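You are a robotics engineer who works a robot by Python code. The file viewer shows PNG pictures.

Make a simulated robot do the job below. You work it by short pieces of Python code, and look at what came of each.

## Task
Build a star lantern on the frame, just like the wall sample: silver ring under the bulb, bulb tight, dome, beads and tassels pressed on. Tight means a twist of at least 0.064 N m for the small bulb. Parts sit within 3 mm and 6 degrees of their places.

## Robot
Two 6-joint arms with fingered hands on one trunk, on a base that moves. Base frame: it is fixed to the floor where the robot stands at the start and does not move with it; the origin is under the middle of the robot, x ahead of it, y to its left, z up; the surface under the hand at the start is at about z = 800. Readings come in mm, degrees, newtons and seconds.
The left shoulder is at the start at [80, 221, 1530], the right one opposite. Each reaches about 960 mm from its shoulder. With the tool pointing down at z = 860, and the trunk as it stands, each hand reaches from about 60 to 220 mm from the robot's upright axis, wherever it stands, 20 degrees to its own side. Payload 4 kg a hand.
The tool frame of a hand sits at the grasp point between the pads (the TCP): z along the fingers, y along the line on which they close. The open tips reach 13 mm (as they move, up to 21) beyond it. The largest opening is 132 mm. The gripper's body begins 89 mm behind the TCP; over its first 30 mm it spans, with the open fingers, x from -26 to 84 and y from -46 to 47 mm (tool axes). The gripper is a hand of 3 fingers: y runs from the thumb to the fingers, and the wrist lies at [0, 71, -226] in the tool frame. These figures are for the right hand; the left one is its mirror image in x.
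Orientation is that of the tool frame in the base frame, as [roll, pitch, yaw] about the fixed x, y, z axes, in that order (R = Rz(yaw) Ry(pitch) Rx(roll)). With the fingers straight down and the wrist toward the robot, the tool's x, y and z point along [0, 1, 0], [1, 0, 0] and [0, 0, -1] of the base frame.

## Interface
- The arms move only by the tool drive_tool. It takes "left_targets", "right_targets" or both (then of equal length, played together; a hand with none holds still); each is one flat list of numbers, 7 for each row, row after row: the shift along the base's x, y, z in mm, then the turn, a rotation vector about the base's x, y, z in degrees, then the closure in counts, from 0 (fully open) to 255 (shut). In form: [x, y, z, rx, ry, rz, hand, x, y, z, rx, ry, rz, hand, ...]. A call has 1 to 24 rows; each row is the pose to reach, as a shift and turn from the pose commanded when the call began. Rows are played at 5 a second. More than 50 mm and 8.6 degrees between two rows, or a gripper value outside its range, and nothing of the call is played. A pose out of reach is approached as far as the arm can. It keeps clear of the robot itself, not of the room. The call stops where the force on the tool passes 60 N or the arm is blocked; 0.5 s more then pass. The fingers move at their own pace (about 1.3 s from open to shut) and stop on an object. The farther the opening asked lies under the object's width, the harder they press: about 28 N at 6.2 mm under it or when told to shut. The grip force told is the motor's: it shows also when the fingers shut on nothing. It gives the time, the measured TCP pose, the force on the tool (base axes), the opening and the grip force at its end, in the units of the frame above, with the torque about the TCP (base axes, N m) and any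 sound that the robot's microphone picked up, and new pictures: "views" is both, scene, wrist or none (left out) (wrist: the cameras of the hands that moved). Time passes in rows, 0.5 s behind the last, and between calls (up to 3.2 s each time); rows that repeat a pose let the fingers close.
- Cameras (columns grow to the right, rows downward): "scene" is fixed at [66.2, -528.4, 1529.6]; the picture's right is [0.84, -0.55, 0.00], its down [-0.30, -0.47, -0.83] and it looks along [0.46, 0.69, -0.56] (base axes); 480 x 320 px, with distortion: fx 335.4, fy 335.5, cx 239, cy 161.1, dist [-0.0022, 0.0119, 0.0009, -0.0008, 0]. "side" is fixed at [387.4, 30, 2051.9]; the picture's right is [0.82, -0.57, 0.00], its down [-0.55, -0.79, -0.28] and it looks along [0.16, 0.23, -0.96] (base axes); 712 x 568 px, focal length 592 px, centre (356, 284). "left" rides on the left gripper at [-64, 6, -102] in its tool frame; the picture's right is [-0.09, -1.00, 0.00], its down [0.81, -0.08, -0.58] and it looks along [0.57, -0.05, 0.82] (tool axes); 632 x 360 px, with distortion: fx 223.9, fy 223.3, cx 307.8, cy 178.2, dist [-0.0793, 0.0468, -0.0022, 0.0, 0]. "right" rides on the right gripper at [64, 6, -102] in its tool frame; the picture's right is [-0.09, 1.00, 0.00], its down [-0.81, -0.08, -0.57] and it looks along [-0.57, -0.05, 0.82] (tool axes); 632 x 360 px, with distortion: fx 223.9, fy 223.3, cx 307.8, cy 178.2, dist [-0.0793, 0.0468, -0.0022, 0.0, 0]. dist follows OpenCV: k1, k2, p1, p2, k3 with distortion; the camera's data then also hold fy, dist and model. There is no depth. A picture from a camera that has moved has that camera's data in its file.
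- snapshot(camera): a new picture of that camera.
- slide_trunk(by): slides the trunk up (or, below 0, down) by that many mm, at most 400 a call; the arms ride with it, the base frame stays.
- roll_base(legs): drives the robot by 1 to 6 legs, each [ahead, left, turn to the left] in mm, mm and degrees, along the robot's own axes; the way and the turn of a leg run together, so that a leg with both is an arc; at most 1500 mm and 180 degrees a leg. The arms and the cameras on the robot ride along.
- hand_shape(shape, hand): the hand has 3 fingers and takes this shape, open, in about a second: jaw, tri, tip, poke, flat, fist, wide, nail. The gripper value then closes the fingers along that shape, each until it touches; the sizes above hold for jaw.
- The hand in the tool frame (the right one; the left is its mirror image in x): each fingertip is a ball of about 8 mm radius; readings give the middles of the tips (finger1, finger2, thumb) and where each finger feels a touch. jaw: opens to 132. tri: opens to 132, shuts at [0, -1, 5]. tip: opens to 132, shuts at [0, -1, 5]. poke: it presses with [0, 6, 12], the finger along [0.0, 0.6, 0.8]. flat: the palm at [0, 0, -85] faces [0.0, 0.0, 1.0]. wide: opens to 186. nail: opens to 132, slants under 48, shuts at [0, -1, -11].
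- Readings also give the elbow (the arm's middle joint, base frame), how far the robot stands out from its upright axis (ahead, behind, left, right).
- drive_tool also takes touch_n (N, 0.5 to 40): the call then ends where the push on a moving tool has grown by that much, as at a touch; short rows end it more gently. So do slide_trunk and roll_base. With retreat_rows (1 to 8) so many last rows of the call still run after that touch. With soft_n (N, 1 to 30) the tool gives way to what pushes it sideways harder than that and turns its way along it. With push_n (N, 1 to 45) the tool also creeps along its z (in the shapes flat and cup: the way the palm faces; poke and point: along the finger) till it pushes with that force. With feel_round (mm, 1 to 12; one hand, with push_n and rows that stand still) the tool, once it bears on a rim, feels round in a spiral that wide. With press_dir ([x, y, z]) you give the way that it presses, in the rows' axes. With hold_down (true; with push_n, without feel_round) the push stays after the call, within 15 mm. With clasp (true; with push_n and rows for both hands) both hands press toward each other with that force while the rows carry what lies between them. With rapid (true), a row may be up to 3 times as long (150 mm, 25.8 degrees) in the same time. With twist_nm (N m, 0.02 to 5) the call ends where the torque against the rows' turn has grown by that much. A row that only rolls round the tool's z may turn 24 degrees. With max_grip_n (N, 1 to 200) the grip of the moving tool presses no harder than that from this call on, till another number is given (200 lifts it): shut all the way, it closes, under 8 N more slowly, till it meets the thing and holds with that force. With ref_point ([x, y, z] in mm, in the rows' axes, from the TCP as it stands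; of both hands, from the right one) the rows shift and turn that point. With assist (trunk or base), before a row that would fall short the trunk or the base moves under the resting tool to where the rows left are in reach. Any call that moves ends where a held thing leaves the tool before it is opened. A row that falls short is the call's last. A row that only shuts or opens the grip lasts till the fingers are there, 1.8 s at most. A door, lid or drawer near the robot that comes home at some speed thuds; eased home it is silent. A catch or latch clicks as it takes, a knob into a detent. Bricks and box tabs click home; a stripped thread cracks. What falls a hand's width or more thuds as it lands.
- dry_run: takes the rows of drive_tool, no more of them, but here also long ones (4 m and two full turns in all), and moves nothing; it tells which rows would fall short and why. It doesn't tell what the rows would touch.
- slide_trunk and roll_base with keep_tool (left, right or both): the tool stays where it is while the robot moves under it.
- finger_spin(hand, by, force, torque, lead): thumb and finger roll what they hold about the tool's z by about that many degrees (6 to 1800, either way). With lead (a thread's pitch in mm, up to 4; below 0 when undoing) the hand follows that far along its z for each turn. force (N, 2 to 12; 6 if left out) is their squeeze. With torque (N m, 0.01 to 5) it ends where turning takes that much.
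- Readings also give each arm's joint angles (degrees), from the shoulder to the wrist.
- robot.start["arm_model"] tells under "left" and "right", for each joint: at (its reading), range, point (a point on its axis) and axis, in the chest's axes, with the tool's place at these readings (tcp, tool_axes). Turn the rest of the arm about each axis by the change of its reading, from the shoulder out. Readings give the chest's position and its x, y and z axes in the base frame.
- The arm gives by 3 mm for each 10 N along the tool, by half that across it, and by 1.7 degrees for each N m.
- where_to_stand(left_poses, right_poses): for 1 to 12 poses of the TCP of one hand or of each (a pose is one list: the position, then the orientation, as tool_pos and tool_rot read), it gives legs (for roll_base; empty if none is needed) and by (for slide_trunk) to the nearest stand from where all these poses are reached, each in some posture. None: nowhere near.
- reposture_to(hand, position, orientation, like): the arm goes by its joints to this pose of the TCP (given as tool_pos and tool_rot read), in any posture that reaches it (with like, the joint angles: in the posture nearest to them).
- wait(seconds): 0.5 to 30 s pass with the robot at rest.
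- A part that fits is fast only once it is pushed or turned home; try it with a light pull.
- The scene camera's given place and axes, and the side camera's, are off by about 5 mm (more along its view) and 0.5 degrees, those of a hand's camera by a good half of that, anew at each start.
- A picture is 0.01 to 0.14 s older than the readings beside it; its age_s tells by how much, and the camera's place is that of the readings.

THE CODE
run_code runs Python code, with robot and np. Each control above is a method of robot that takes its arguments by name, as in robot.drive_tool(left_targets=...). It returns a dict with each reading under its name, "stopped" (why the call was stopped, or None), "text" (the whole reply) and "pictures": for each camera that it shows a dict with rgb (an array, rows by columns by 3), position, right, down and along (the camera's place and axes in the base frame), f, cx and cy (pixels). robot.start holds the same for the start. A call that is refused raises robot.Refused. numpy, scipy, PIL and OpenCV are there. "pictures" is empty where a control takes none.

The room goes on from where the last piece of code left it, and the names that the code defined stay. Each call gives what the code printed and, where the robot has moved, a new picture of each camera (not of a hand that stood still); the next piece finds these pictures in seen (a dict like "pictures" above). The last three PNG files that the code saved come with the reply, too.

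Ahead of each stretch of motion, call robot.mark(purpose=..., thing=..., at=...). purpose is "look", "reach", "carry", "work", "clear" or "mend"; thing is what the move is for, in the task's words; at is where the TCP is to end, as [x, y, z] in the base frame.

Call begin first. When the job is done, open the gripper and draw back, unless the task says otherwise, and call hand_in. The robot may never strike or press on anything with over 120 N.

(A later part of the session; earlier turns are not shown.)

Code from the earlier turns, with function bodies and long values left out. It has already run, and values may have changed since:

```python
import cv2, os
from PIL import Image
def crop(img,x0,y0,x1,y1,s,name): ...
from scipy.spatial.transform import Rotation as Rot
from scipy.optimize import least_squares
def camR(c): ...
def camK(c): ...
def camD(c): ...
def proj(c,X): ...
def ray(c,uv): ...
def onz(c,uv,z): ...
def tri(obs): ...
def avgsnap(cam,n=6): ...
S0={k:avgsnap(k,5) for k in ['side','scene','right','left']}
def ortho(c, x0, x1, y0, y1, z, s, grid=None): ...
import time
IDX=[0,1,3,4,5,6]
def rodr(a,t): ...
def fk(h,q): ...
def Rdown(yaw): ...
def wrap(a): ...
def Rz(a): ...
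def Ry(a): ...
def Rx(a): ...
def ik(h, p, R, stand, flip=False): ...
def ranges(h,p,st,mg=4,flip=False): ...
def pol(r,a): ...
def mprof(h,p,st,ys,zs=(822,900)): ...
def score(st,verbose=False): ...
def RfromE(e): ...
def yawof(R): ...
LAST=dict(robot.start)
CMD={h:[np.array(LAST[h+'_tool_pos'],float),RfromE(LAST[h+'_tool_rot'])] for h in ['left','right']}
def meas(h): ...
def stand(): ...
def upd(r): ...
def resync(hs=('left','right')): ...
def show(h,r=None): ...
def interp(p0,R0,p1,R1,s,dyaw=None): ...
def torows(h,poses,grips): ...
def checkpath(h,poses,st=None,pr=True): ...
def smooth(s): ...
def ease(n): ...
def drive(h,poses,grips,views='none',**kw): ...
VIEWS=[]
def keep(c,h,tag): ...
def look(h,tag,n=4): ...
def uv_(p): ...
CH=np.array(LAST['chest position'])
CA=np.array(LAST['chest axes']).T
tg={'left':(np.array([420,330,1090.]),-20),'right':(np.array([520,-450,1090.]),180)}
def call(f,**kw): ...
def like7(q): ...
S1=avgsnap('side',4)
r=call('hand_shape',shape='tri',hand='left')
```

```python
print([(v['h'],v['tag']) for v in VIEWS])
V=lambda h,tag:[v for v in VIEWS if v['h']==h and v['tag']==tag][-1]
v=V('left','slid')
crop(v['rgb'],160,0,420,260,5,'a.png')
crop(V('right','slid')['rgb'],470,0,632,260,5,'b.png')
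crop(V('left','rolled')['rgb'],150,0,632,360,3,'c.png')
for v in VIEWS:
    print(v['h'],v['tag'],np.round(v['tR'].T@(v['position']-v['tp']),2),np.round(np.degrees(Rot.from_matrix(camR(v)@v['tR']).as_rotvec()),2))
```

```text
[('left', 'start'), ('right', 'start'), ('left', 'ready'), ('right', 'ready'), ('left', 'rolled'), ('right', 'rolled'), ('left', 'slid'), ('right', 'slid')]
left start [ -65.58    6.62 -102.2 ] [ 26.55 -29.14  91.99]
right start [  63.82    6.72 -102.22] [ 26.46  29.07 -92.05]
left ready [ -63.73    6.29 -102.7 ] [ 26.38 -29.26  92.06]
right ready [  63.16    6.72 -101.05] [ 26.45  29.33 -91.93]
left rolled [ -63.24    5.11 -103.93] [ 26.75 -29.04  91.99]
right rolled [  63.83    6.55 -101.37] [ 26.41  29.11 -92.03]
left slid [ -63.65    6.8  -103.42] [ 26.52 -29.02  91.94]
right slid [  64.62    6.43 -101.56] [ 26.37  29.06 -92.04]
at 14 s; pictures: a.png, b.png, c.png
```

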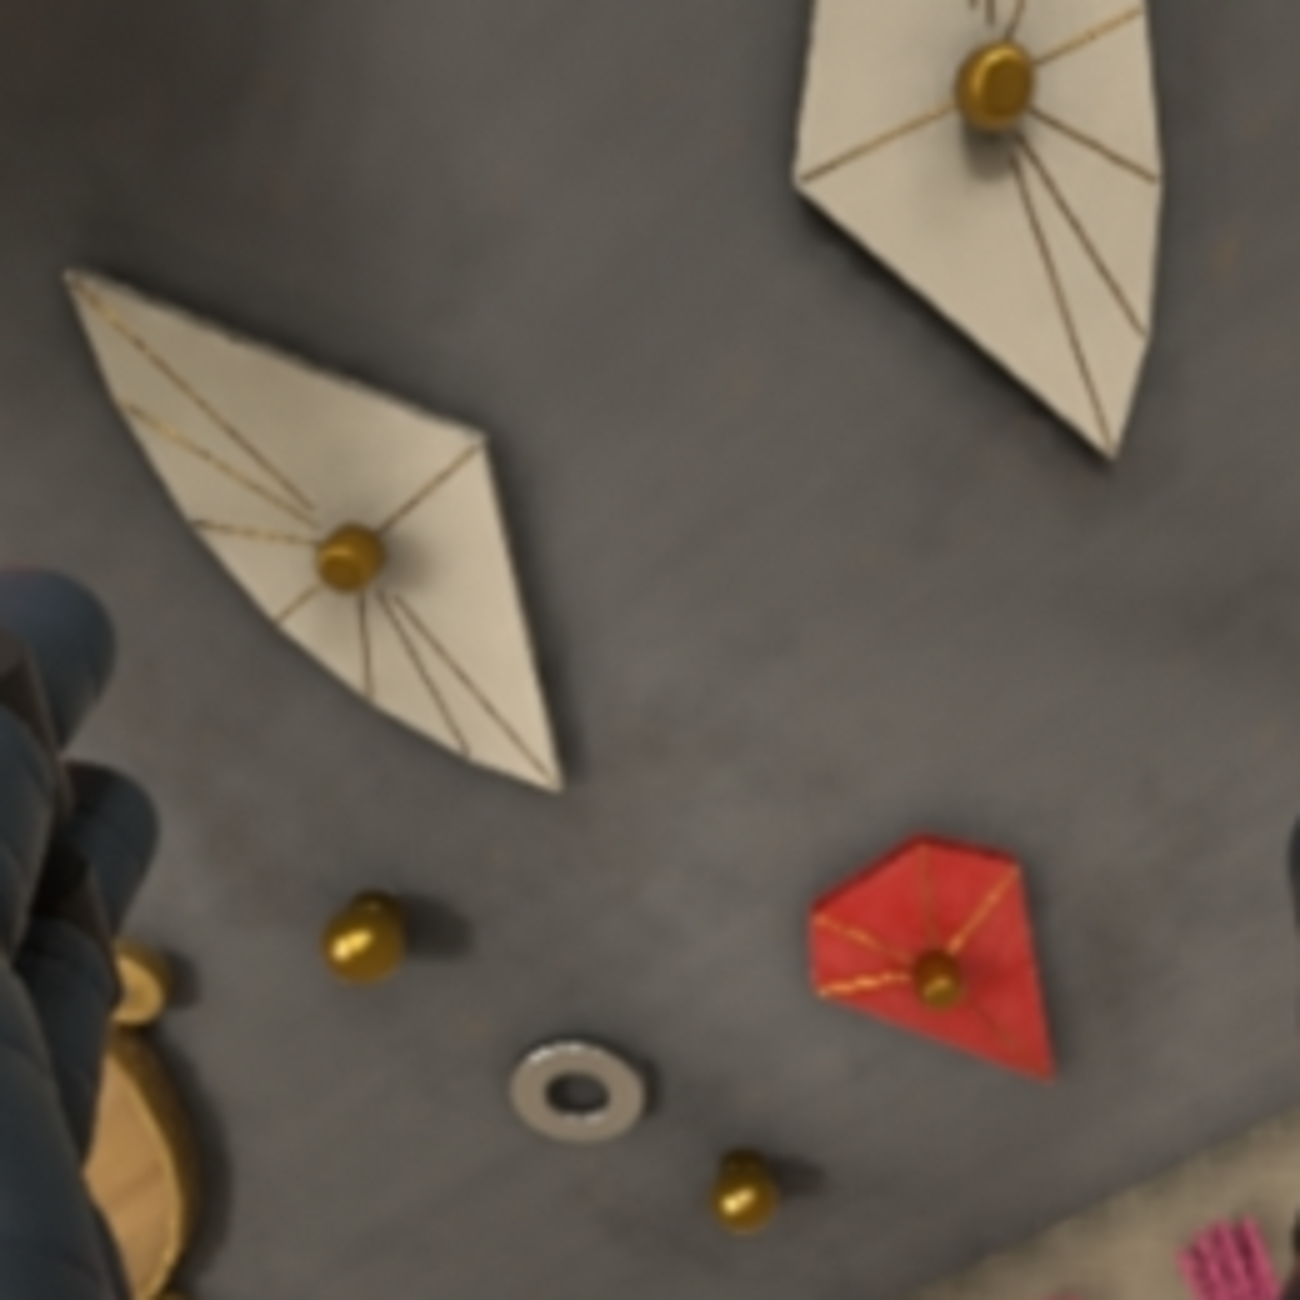

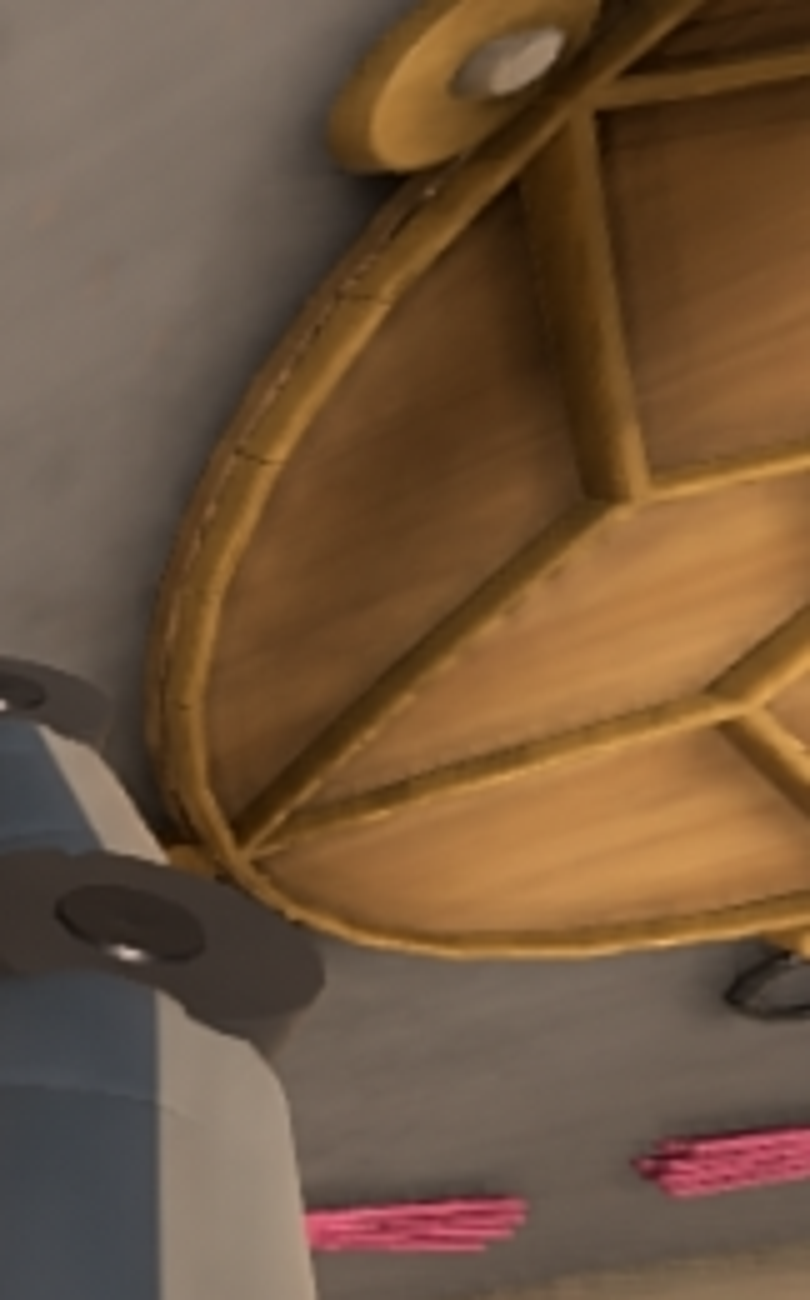

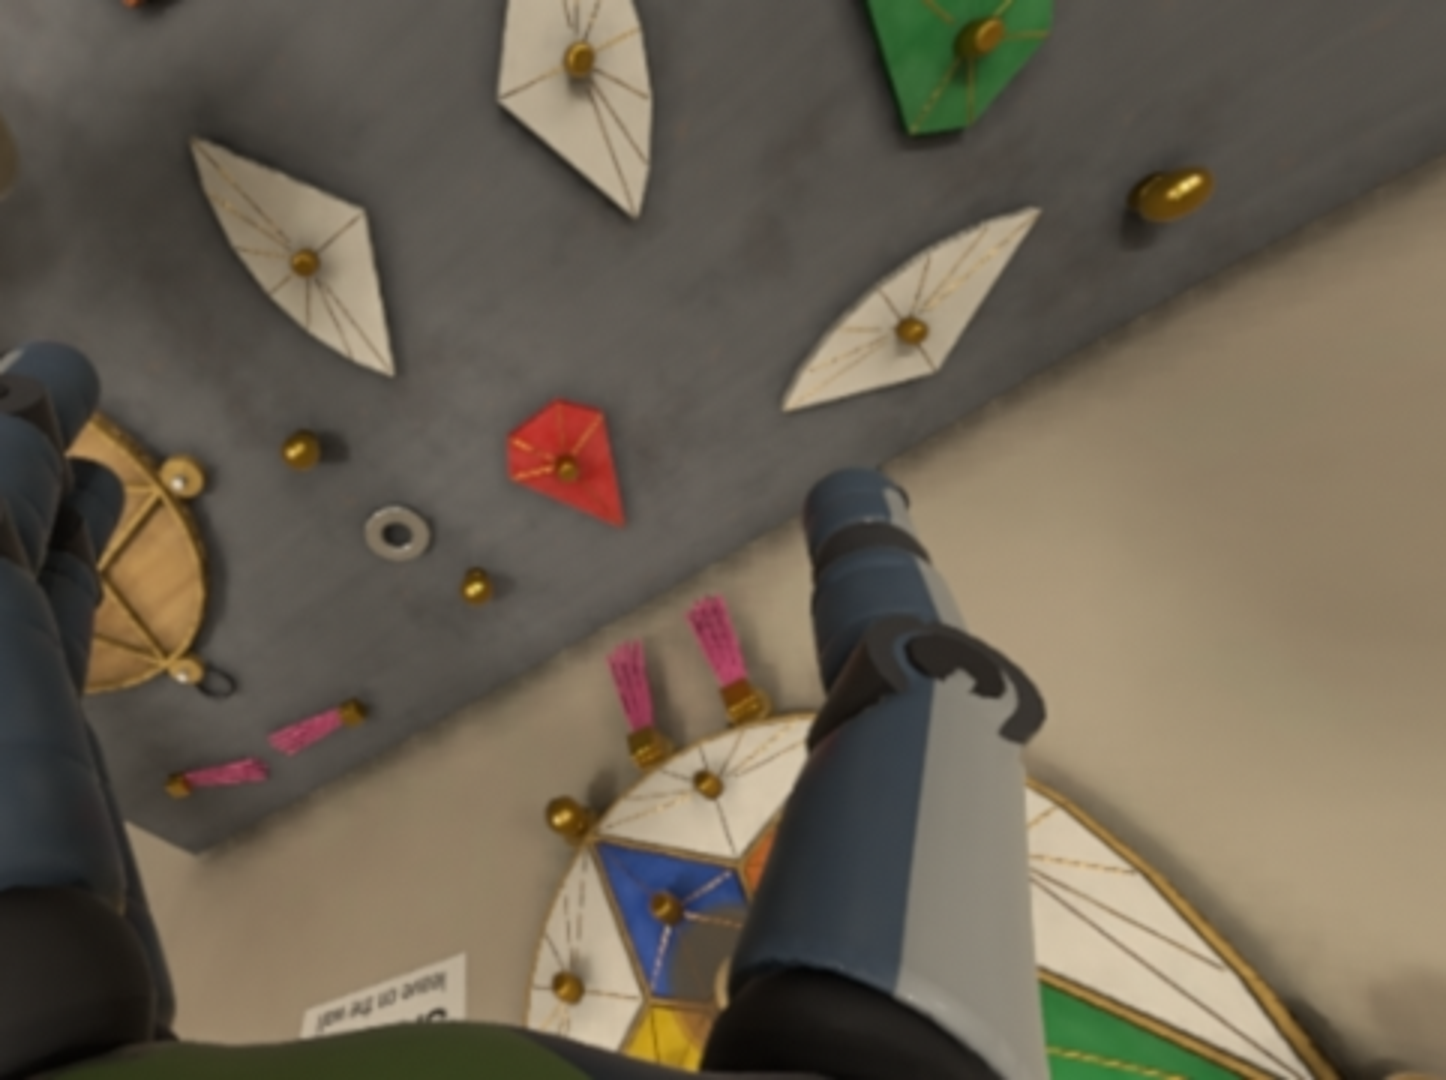

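```python
from scipy.ndimage import map_coordinates, gaussian_filter1d
def rv2(v): return Rot.from_rotvec(np.radians(v)).as_matrix()
MNT={}
for h in ['left','right']:
    vs=[v for v in VIEWS if v['h']==h]
    MNT[h]=(np.array([-64 if h=='left' else 64,6.4,-102.]),Rot.from_matrix(np.array([camR(v)@v['tR'] for v in vs])).mean().as_matrix())
S1['h']='side';S1['tag']='s1';S0['side']['h']='side';S0['side']['tag']='s0';S0['scene']['h']='scene';S0['scene']['tag']='c0'
class Cam:
    def __init__(s,v,d=np.zeros(6),e=np.zeros(6)):
        R=camR(v); p=np.array(v['position'],float)
        s.p=p+R.T@d[:3]+e[:3]; s.R=rv2(d[3:])@R@rv2(e[3:]).T; s.K=camK(v); s.D=camD(v); s.v=v
    def proj(s,X):
        Y=(np.atleast_2d(X)-s.p)@s.R.T; z=np.maximum(Y[:,2],1e-3); x=Y[:,0]/z; y=Y[:,1]/z; k1,k2,p1,p2,k3=s.D; r2=x*x+y*y
        g=1+k1*r2+k2*r2*r2
        return np.stack([s.K[0,0]*(x*g+2*p1*x*y+p2*(r2+2*x*x))+s.K[0,2],s.K[1,1]*(y*g+p1*(r2+2*y*y)+2*p2*x*y)+s.K[1,2]],1)
    def asdict(s):
        c=dict(s.v); c['position']=s.p; c['right'],c['down'],c['along']=s.R; return c
def kite(s): a,b,c,d,e=s; return np.array([[a,0],[-b,c],[-d,e],[-d,-e],[-b,-c]],float)
def white(s):
    a,b,c,d=s  # apex -a, ends (b,+-c), arc top d
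    hgt=d-b; Rr=(c*c+hgt*hgt)/(2*hgt); th=np.arcsin(c/Rr); t=np.linspace(-th,th,7)
    return np.r_[[[-a,0]],np.c_[d-Rr+Rr*np.cos(t),Rr*np.sin(t)]]
def place2(poly,pose): return poly@Rz(pose[2])[:2,:2].T+pose[:2]
PAR=dict(kite=np.array([63.,15,35,40,19]),white=np.array([40.,7,81,32]),zt=np.array([805.]),zn=np.array([803.]))
for k in ['left','right','side','scene']: PAR['cam_'+k]=np.zeros(6)
PAN=dict(red=(772,379,8),yellow=(343,731,14),blue=(690,800,24),orange=(422,320,-129),green=(659,639,-145),W1=(787,590,-166),W2=(538,812,177),W3=(577,475,84),W4=(588,307,-81),W5=(367,575,100))
for k in PAN: PAR[k]=np.array(PAN[k],float)
def shape(k,P): return white(P['white']) if k[0]=='W' else kite(P['kite'])
def getcam(v,P=None):
    P=P or PAR; return Cam(v,P['cam_'+v['h']],P.get('e_'+v['h']+v['tag'],np.zeros(6)))
def samp(img,uv): return np.stack([map_coordinates(img[...,i],[uv[...,1],uv[...,0]],order=1,mode='nearest') for i in range(3)],-1)
def colfeat(k,c):
    r,g,b=c[...,0],c[...,1],c[...,2]
    if k[0]=='W': return (r+g+b)/3
    return {'red':r-(g+b)/2,'orange':r-b,'yellow':(r+g)/2-b,'green':g-(r+b)/2,'blue':b-(r+g)/2}[k]
def edgepts(poly,step=6,mar=4):
    I=[];T=[]
    for i in range(len(poly)):
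        L=np.linalg.norm(poly[(i+1)%len(poly)]-poly[i]); n=max(2,int((L-2*mar)/step)+1)
        for t in np.linspace(mar/L,1-mar/L,n): I.append(i);T.append(t)
    return np.array(I),np.array(T)
def polypts(poly,I,T): return poly[I]*(1-T[:,None])+poly[(I+1)%len(poly)]*T[:,None]
def polynorm(poly,I):
    d=poly[(I+1)%len(poly)]-poly[I]; n=np.c_[d[:,1],-d[:,0]]; return n/np.linalg.norm(n,axis=1)[:,None]
def findedges(v,cam,X,N3,feat,rng,mincon,okfun=None):
    img=v['rgb'].astype(float); H,W=img.shape[:2]
    u=cam.proj(X); T3=np.cross([0,0,1.],N3); tg_=cam.proj(X+T3*.5)-u; tg_/=np.linalg.norm(tg_,axis=1)[:,None]+1e-9
    n=np.c_[tg_[:,1],-tg_[:,0]]; sg=np.sign(((cam.proj(X+N3*.5)-u)*n).sum(1)); n*=sg[:,None]
    ts=np.arange(-rng-3,rng+3.01,.25); out=[]
    for i in range(len(X)):
        if ((X[i]-cam.p)@cam.R[2])<20 or not(4<u[i,0]<W-5 and 4<u[i,1]<H-5): continue
        pr=np.mean([samp(img,u[i]+ts[:,None]*n[i]+o*tg_[i]) for o in(-1,0,1)],0)
        f=feat(pr); g=-gaussian_filter1d(f,2.5,order=1); g[:12]=0; g[-12:]=0; j=int(g.argmax())
        if j<=12 or j>=len(ts)-13: continue
        con=f[j-10]-f[j+10]
        if con<mincon: continue
        if okfun and not okfun(pr[j-10],pr[j+10]): continue
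        dj=.5*(g[j-1]-g[j+1])/(g[j-1]-2*g[j]+g[j+1]-1e-12)
        out.append((i,*(u[i]+(ts[j]+dj*.25)*n[i]),*n[i]))
    return np.array(out).reshape(-1,5)
def tableok(ci,co): return abs(co[0]-co[2])<32 and co[0]>=co[2]-4
def measure_panel(v,k,rng):
    cam=getcam(v); poly=place2(shape(k,PAR),PAR[k]); I,T=edgepts(poly); X2=polypts(poly,I,T); N=polynorm(poly,I)
    near=((cam.p[:2]-X2)*N).sum(1)>0
    X=np.c_[X2,np.where(near,PAR['zn'][0],PAR['zt'][0])]
    e=findedges(v,cam,X,np.c_[N,np.zeros(len(N))],lambda c:colfeat(k,c),rng,45 if k[0]=='W' else 25,tableok)
    if len(e)<8: return None
    i=e[:,0].astype(int); return dict(v=v,k=k,I=I[i],T=T[i],near=near[i],uv=e[:,1:3],n=e[:,3:5],type='panel')
SIG={'left':.3,'right':.3,'side':.3,'scene':.4}
def res_item(it,P,cam):
    if it['type']=='panel':
        poly=place2(shape(it['k'],P),P[it['k']]); X=np.c_[polypts(poly,it['I'],it['T']),np.where(it['near'],P['zn'][0],P['zt'][0])]
        return ((cam.proj(X)-it['uv'])*it['n']).sum(1)/SIG[it['v']['h']]/2
    return it['fn'](it,P,cam)
def solve(items,free,verbose=True):
    free=list(free); 
    for it in items:
        v=it['v']; k='e_'+v['h']+v['tag']
        if v['h'] in('left','right') and k not in PAR: PAR[k]=np.zeros(6)
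    sz=[len(PAR[k]) for k in free]; off=np.r_[0,np.cumsum(sz)]
    def unpack(x):
        P=dict(PAR)
        for i,k in enumerate(free): P[k]=x[off[i]:off[i+1]]
        return P
    def f(x):
        P=unpack(x); cams={}; r=[]
        for it in items:
            key=id(it['v'])
            if key not in cams: cams[key]=getcam(it['v'],P)
            q=res_item(it,P,cams[key]); r.append(np.sign(q)*np.sqrt(2*np.log1p(q*q/2+1e-18)))
        for k in free:
            if k.startswith('e_'): r.append(P[k]/[.5,.5,.5,.12,.12,.12])
            elif k in('cam_left','cam_right'): r.append(P[k]/[2.5,2.5,2.5,.35,.35,.35])
            elif k in('cam_side','cam_scene'): r.append(P[k]/[5,5,9,.6,.6,.6])
            elif k in PRI: r.append((P[k]-PRI[k][0])/PRI[k][1])
        return np.concatenate(r)
    s=least_squares(f,np.concatenate([PAR[k] for k in free]),method='lm',max_nfev=3000,xtol=1e-6,ftol=1e-6)
    P=unpack(s.x); cov=np.linalg.pinv(s.jac.T@s.jac); sd=np.sqrt(np.diag(cov))
    for i,k in enumerate(free):
        PAR[k]=P[k].copy()
        if verbose: print(k,np.round(P[k],2),'+-',np.round(sd[off[i]:off[i+1]],2))
    if verbose: print('rms',np.sqrt(np.mean(s.fun**2)),len(s.fun))
PRI={}
def overlay(v,name,polys,s=3,box=None,pts=None):
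    cam=getcam(v); H,W=v['rgb'].shape[:2]; x0,y0,x1,y1=box or (0,0,W,H)
    im=cv2.resize(v['rgb'][y0:y1,x0:x1],None,fx=s,fy=s,interpolation=cv2.INTER_CUBIC)
    for Xp in polys:
        Xp=np.array(Xp,float); Xd=np.concatenate([np.linspace(Xp[i],Xp[i+1],6) for i in range(len(Xp)-1)])
        if (((Xd-cam.p)@cam.R[2])<10).any(): continue
        u=(cam.proj(Xd)-[x0,y0]+.5)*s-.5
        if np.abs(u).max()<1e5: cv2.polylines(im,[np.round(u*16).astype(np.int32)],False,(0,255,255),1,cv2.LINE_AA,4)
    if pts is not None:
        for u in pts: cv2.circle(im,tuple(np.round(((u-[x0,y0]+.5)*s-.5)*16).astype(int).tolist()),24,(255,0,255),-1,cv2.LINE_AA,4)
    if name: Image.fromarray(im).save(name)
    return im
def closed(poly,z): return np.c_[np.r_[poly,poly[:1]],np.full(len(poly)+1,z)]
for rng in (4,2,2):
    items=[m for k in PAN for m in [measure_panel(S1,k,rng) if k not in('orange','W5') else measure_panel(S0['side'],k,rng)] if m]
    solve(items,list(PAN)+['kite','white'],rng==2)
overlay(S1,'a.png',[closed(place2(shape(k,PAR),PAR[k]),805) for k in PAN],4,(130,70,470,400))
overlay(V('left','ready'),'b.png',[closed(place2(shape(k,PAR),PAR[k]),805) for k in PAN],2)
```

```text
red [1545.51  518.64   10.41] +- [1.4354287e+05 2.6371900e+04 5.3000000e-01]
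yellow [1088.19  989.46   19.48] +- [1.3759341e+05 4.8662640e+04 5.5000000e-01]
blue [1372.04 1188.44   29.89] +- [1.2652895e+05 7.2735480e+04 6.9000000e-01]
orange [ -83.95 -291.76 -129.62] +- [9.3075760e+04 1.1241402e+05 4.8000000e-01]
green [ -18.17  221.13 -148.58] +- [1.2454502e+05 7.6082510e+04 5.9000000e-01]
W1 [1056.72  678.26 -161.85] +- [1.6056725e+05 5.2646010e+04 3.3000000e-01]
W2 [821.34 816.25 181.45] +- [1.689237e+05 4.269440e+03 3.200000e-01]
W3 [547.21 189.96  84.31] +- [1.6743730e+04 1.6814604e+05 3.1000000e-01]
W4 [551.04 588.48 -82.81] +- [2.1154600e+04 1.6764822e+05 3.0000000e-01]
W5 [432.95 295.35 103.39] +- [3.9121810e+04 1.6438652e+05 3.2000000e-01]
kite [-716.64  801.74   37.    825.23   19.27] +- [1.4594526e+05 1.4594527e+05 2.8000000e-01 1.4594522e+05 6.3000000e-01]
white [-243.89  291.23   80.8   316.26] +- [1.6897766e+05 1.6897767e+05 4.1000000e-01 1.6897760e+05]
rms 0.2370664614066887 475
red [1902.9   584.61   10.43] +- [1.0492122e+05 1.9304640e+04 5.2000000e-01]
yellow [1430.71 1111.     19.5 ] +- [1.0056559e+05 3.5604380e+04 5.5000000e-01]
blue [1686.78 1370.1    29.92] +- [9.246058e+04 5.321812e+04 6.900000e-01]
orange [-315.74 -571.7  -129.62] +- [6.803698e+04 8.217108e+04 4.800000e-01]
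green [-328.32   31.62 -148.58] +- [9.103781e+04 5.561680e+04 5.900000e-01]
W1 [1203.63  726.46 -161.84] +- [9.42 3.94 0.32]
W2 [975.9  820.14 181.45] +- [9.87 2.55 0.32]
W3 [531.88  36.11  84.31] +- [2.7  9.83 0.31]
W4 [531.61 741.87 -82.8 ] +- [2.64 9.8  0.29]
W5 [468.75 144.94 103.39] +- [3.41 9.63 0.32]
kite [-1080.05  1165.12    36.97  1188.66    19.41] +- [1.0668234e+05 1.0668235e+05 2.8000000e-01 1.0668231e+05 6.3000000e-01]
white [-398.51  445.83   80.81  470.87] +- [9.88 9.88 0.41 9.88]
rms 0.2381823232297543 481
at 14 s; pictures: a.png, b.png
```

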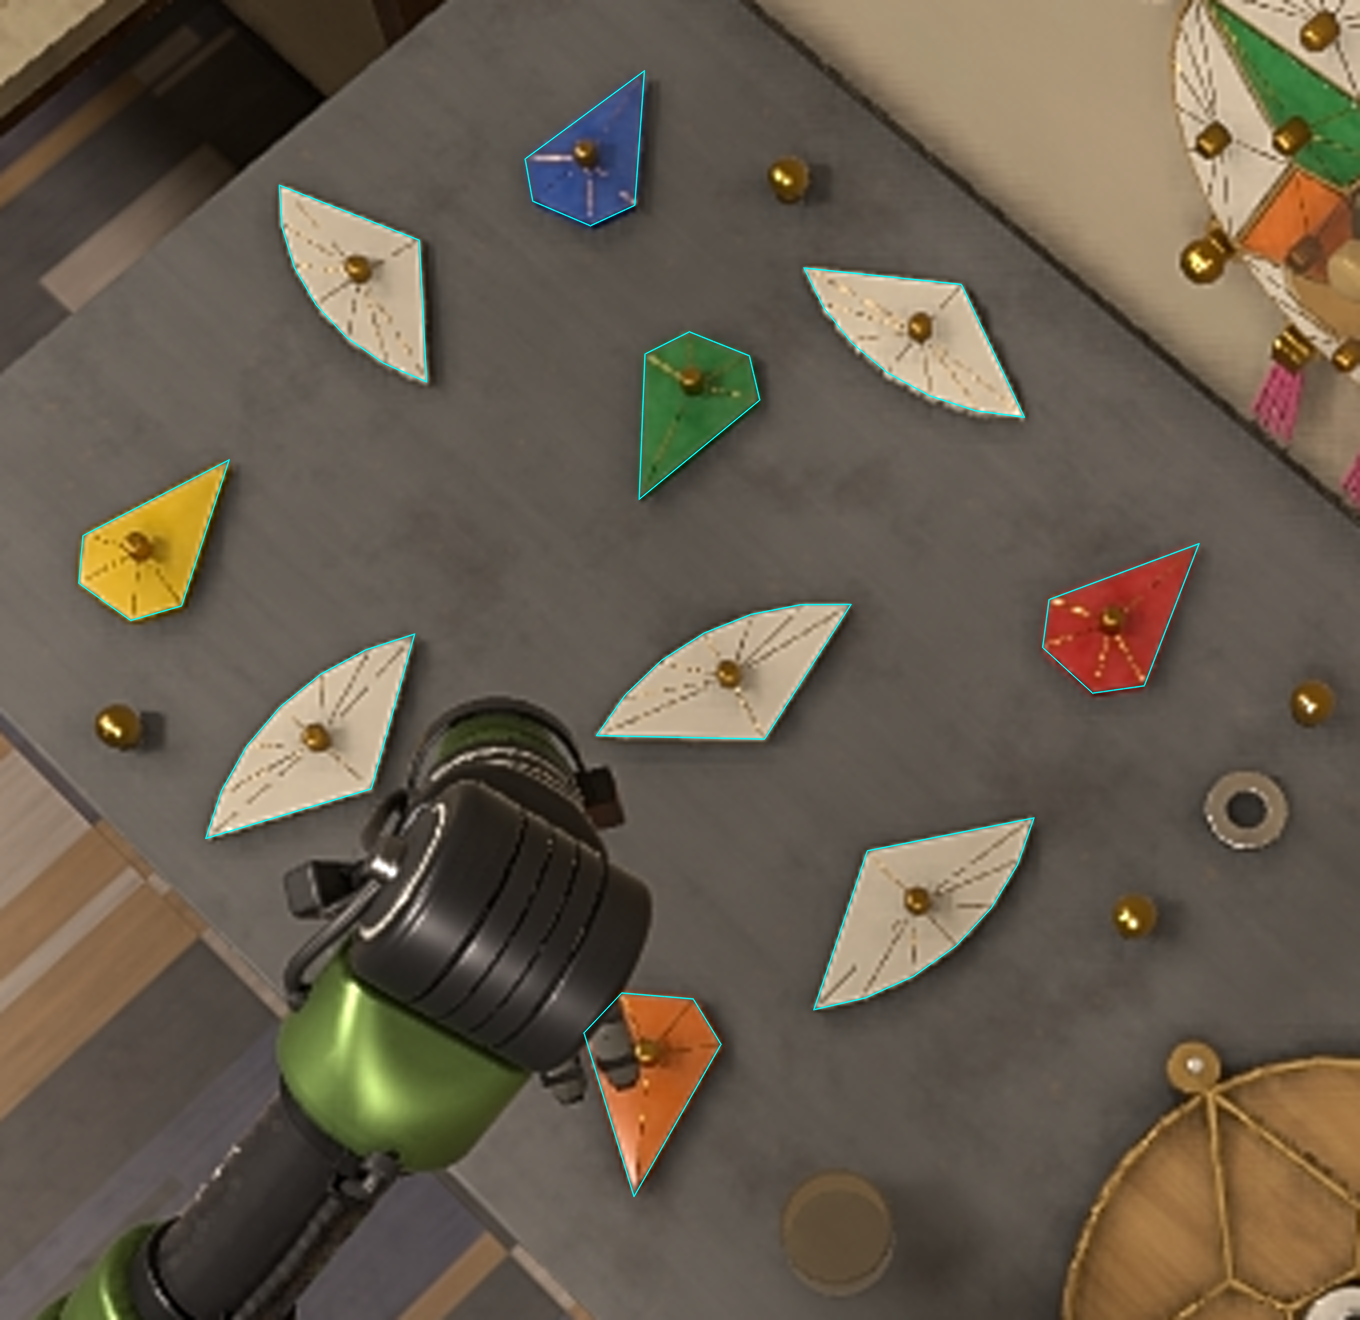

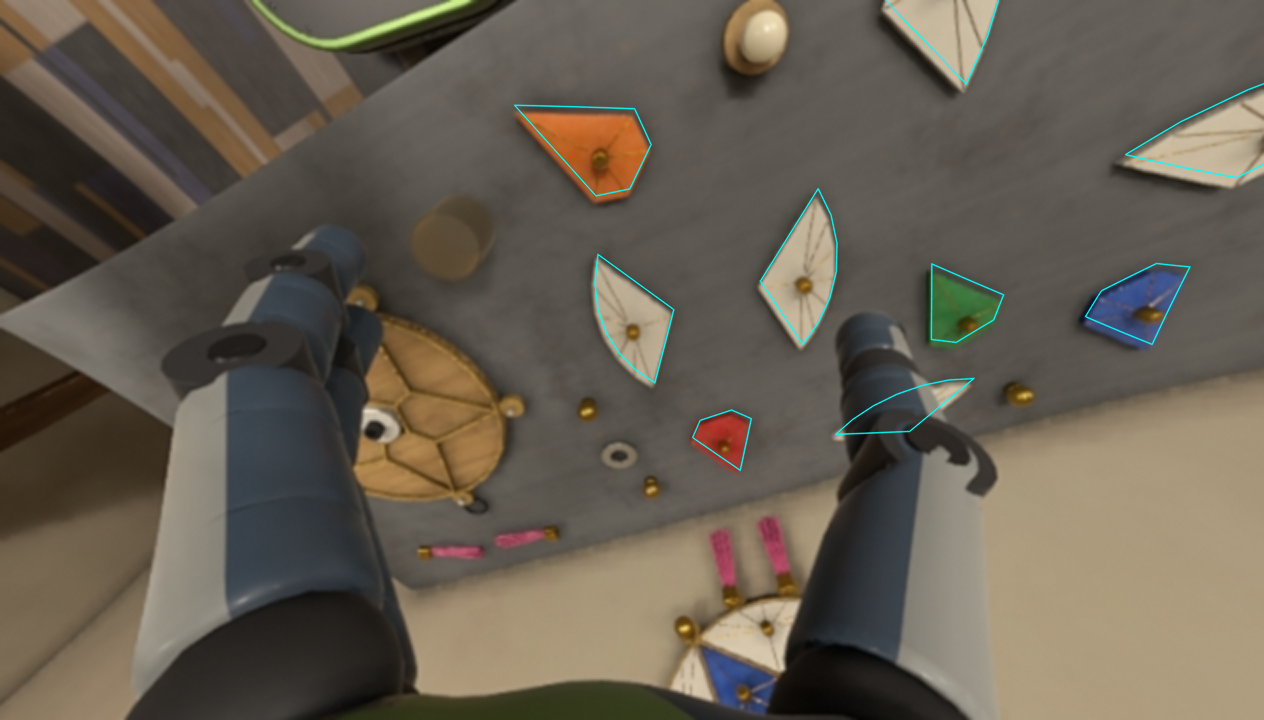

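```python
def centroid(p):
    x,y=p.T;x1,y1=np.roll(x,-1),np.roll(y,-1);c=x*y1-x1*y;return np.array([((x+x1)*c).sum(),((y+y1)*c).sum()])/(3*c.sum())
ck=centroid(kite(PAR['kite']))[0];cw=centroid(white(PAR['white']))[0]
PAR['kite']+=np.array([-ck,ck,0,ck,0]);PAR['white']+=np.array([cw,-cw,0,-cw])
for k in PAN:
    c=cw if k[0]=='W' else ck; a=np.radians(PAR[k][2]); PAR[k][:2]+=c*np.array([np.cos(a),np.sin(a)])
def shape(k,P):
    p=white(P['white']) if k[0]=='W' else kite(P['kite']); return p-centroid(p)
PRI['kite']=(PAR['kite'].copy(),3.);PRI['white']=(PAR['white'].copy(),3.)
print(PAR['kite'],PAR['white'])
# frame
PAR['frame']=np.array([638.,-14,11.3]);PAR['fgeo']=np.array([146.,68,35.5]);PAR['zr']=np.array([815.])
def ribs(P):
    R,r1,r0=P['fgeo']; f=P['frame']; pp=lambda r,a:f[:2]+r*np.array([np.cos(np.radians(a+f[2])),np.sin(np.radians(a+f[2]))]); L=[]
    for k in range(5):
        a=72*k; L+=[(pp(R,a),pp(r1,a+36)),(pp(R,a),pp(r1,a-36)),(pp(r1,a+36),pp(r0,a+36)),(pp(r0,a-36),pp(r0,a+36))]
        for j in range(6): L.append((pp(R,a+12*j),pp(R,a+12*j+12)))
    return np.array(L)
def riblines(P=None,z=None):
    P=P or PAR; return [np.c_[l,[z or P['zr'][0]]*2] for l in ribs(P)]
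LV=[v for v in VIEWS if v['h']=='left']
def allpanel(rng,names=None):
    it=[m for k in PAN for m in [measure_panel(S1,k,2) if k not in('orange','W5') else measure_panel(S0['side'],k,2)] if m]
    it+=[m for v in LV+[S0['scene']] for k in PAN for m in [measure_panel(v,k,rng)] if m]
    return it
def ekeys(items): return sorted({'e_'+it['v']['h']+it['v']['tag'] for it in items if it['v']['h'] in('left','right')})
t0=time.time()
for rng in (6,2):
    items=allpanel(rng)
    solve(items,list(PAN)+['kite','white','zt','zn','cam_left','cam_side','cam_scene']+ekeys(items),rng==2)
print(time.time()-t0)
overlay(V('left','slid'),'a.png',[closed(place2(shape(k,PAR),PAR[k]),PAR['zt'][0]) for k in PAN]+riblines(),3)
overlay(V('right','start'),'b.png',riblines(),5,(150,0,430,160))
overlay(S1,'c.png',riblines(),7,(378,320,560,500))
```

```text
[68.25804541 16.81295202 36.96532782 40.35067252 19.40578386] [42.09624991  5.22815897 80.81004904 30.26113739]
red [777.15 374.71  10.25] +- [1.04 1.07 0.28]
yellow [354.96 724.65  19.4 ] +- [0.93 0.96 0.38]
blue [696.8  793.59  30.17] +- [1.19 1.15 0.34]
orange [ 422.03  311.2  -129.68] +- [0.75 0.75 0.3 ]
green [ 656.33  627.61 -148.62] +- [0.86 0.86 0.3 ]
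W1 [ 789.35  586.52 -161.83] +- [1.08 1.08 0.22]
W2 [541.42 805.72 181.42] +- [1.02 1.07 0.23]
W3 [580.5  472.06  84.21] +- [0.67 0.67 0.2 ]
W4 [591.16 303.04 -82.89] +- [0.82 0.84 0.19]
W5 [372.4  570.95 103.35] +- [0.7  0.72 0.24]
kite [68.51 16.88 37.   40.53 19.54] +- [1.76 1.75 0.17 1.74 0.29]
white [42.05  5.24 81.07 30.21] +- [1.74 1.74 0.29 1.74]
zt [810.12] +- [2.47]
zn [808.87] +- [2.47]
cam_left [ 2.38  1.78  0.13 -0.07  0.04  0.21] +- [0.73 1.44 1.9  0.1  0.12 0.13]
cam_side [ 2.36  1.5   1.19 -0.18 -0.1  -0.09] +- [2.76 2.88 3.33 0.12 0.12 0.14]
cam_scene [-1.29  2.85  2.93  0.19 -0.17 -0.07] +- [2.98 2.87 3.72 0.1  0.13 0.11]
e_leftready [-0.02  0.04 -0.05 -0.04 -0.02 -0.02] +- [0.46 0.45 0.4  0.08 0.08 0.07]
e_leftrolled [-0.23 -0.1  -0.44  0.05  0.13 -0.02] +- [0.44 0.43 0.36 0.08 0.08 0.07]
e_leftslid [ 0.3   0.08  0.1  -0.08 -0.08  0.02] +- [0.43 0.42 0.38 0.08 0.08 0.07]
e_leftstart [-0.05  0.01  0.43 -0.01  0.06  0.03] +- [0.5  0.5  0.4  0.11 0.1  0.07]
rms 0.3627580367077089 1892
21.61170196533203
at 14 s; pictures: a.png, b.png, c.png
```

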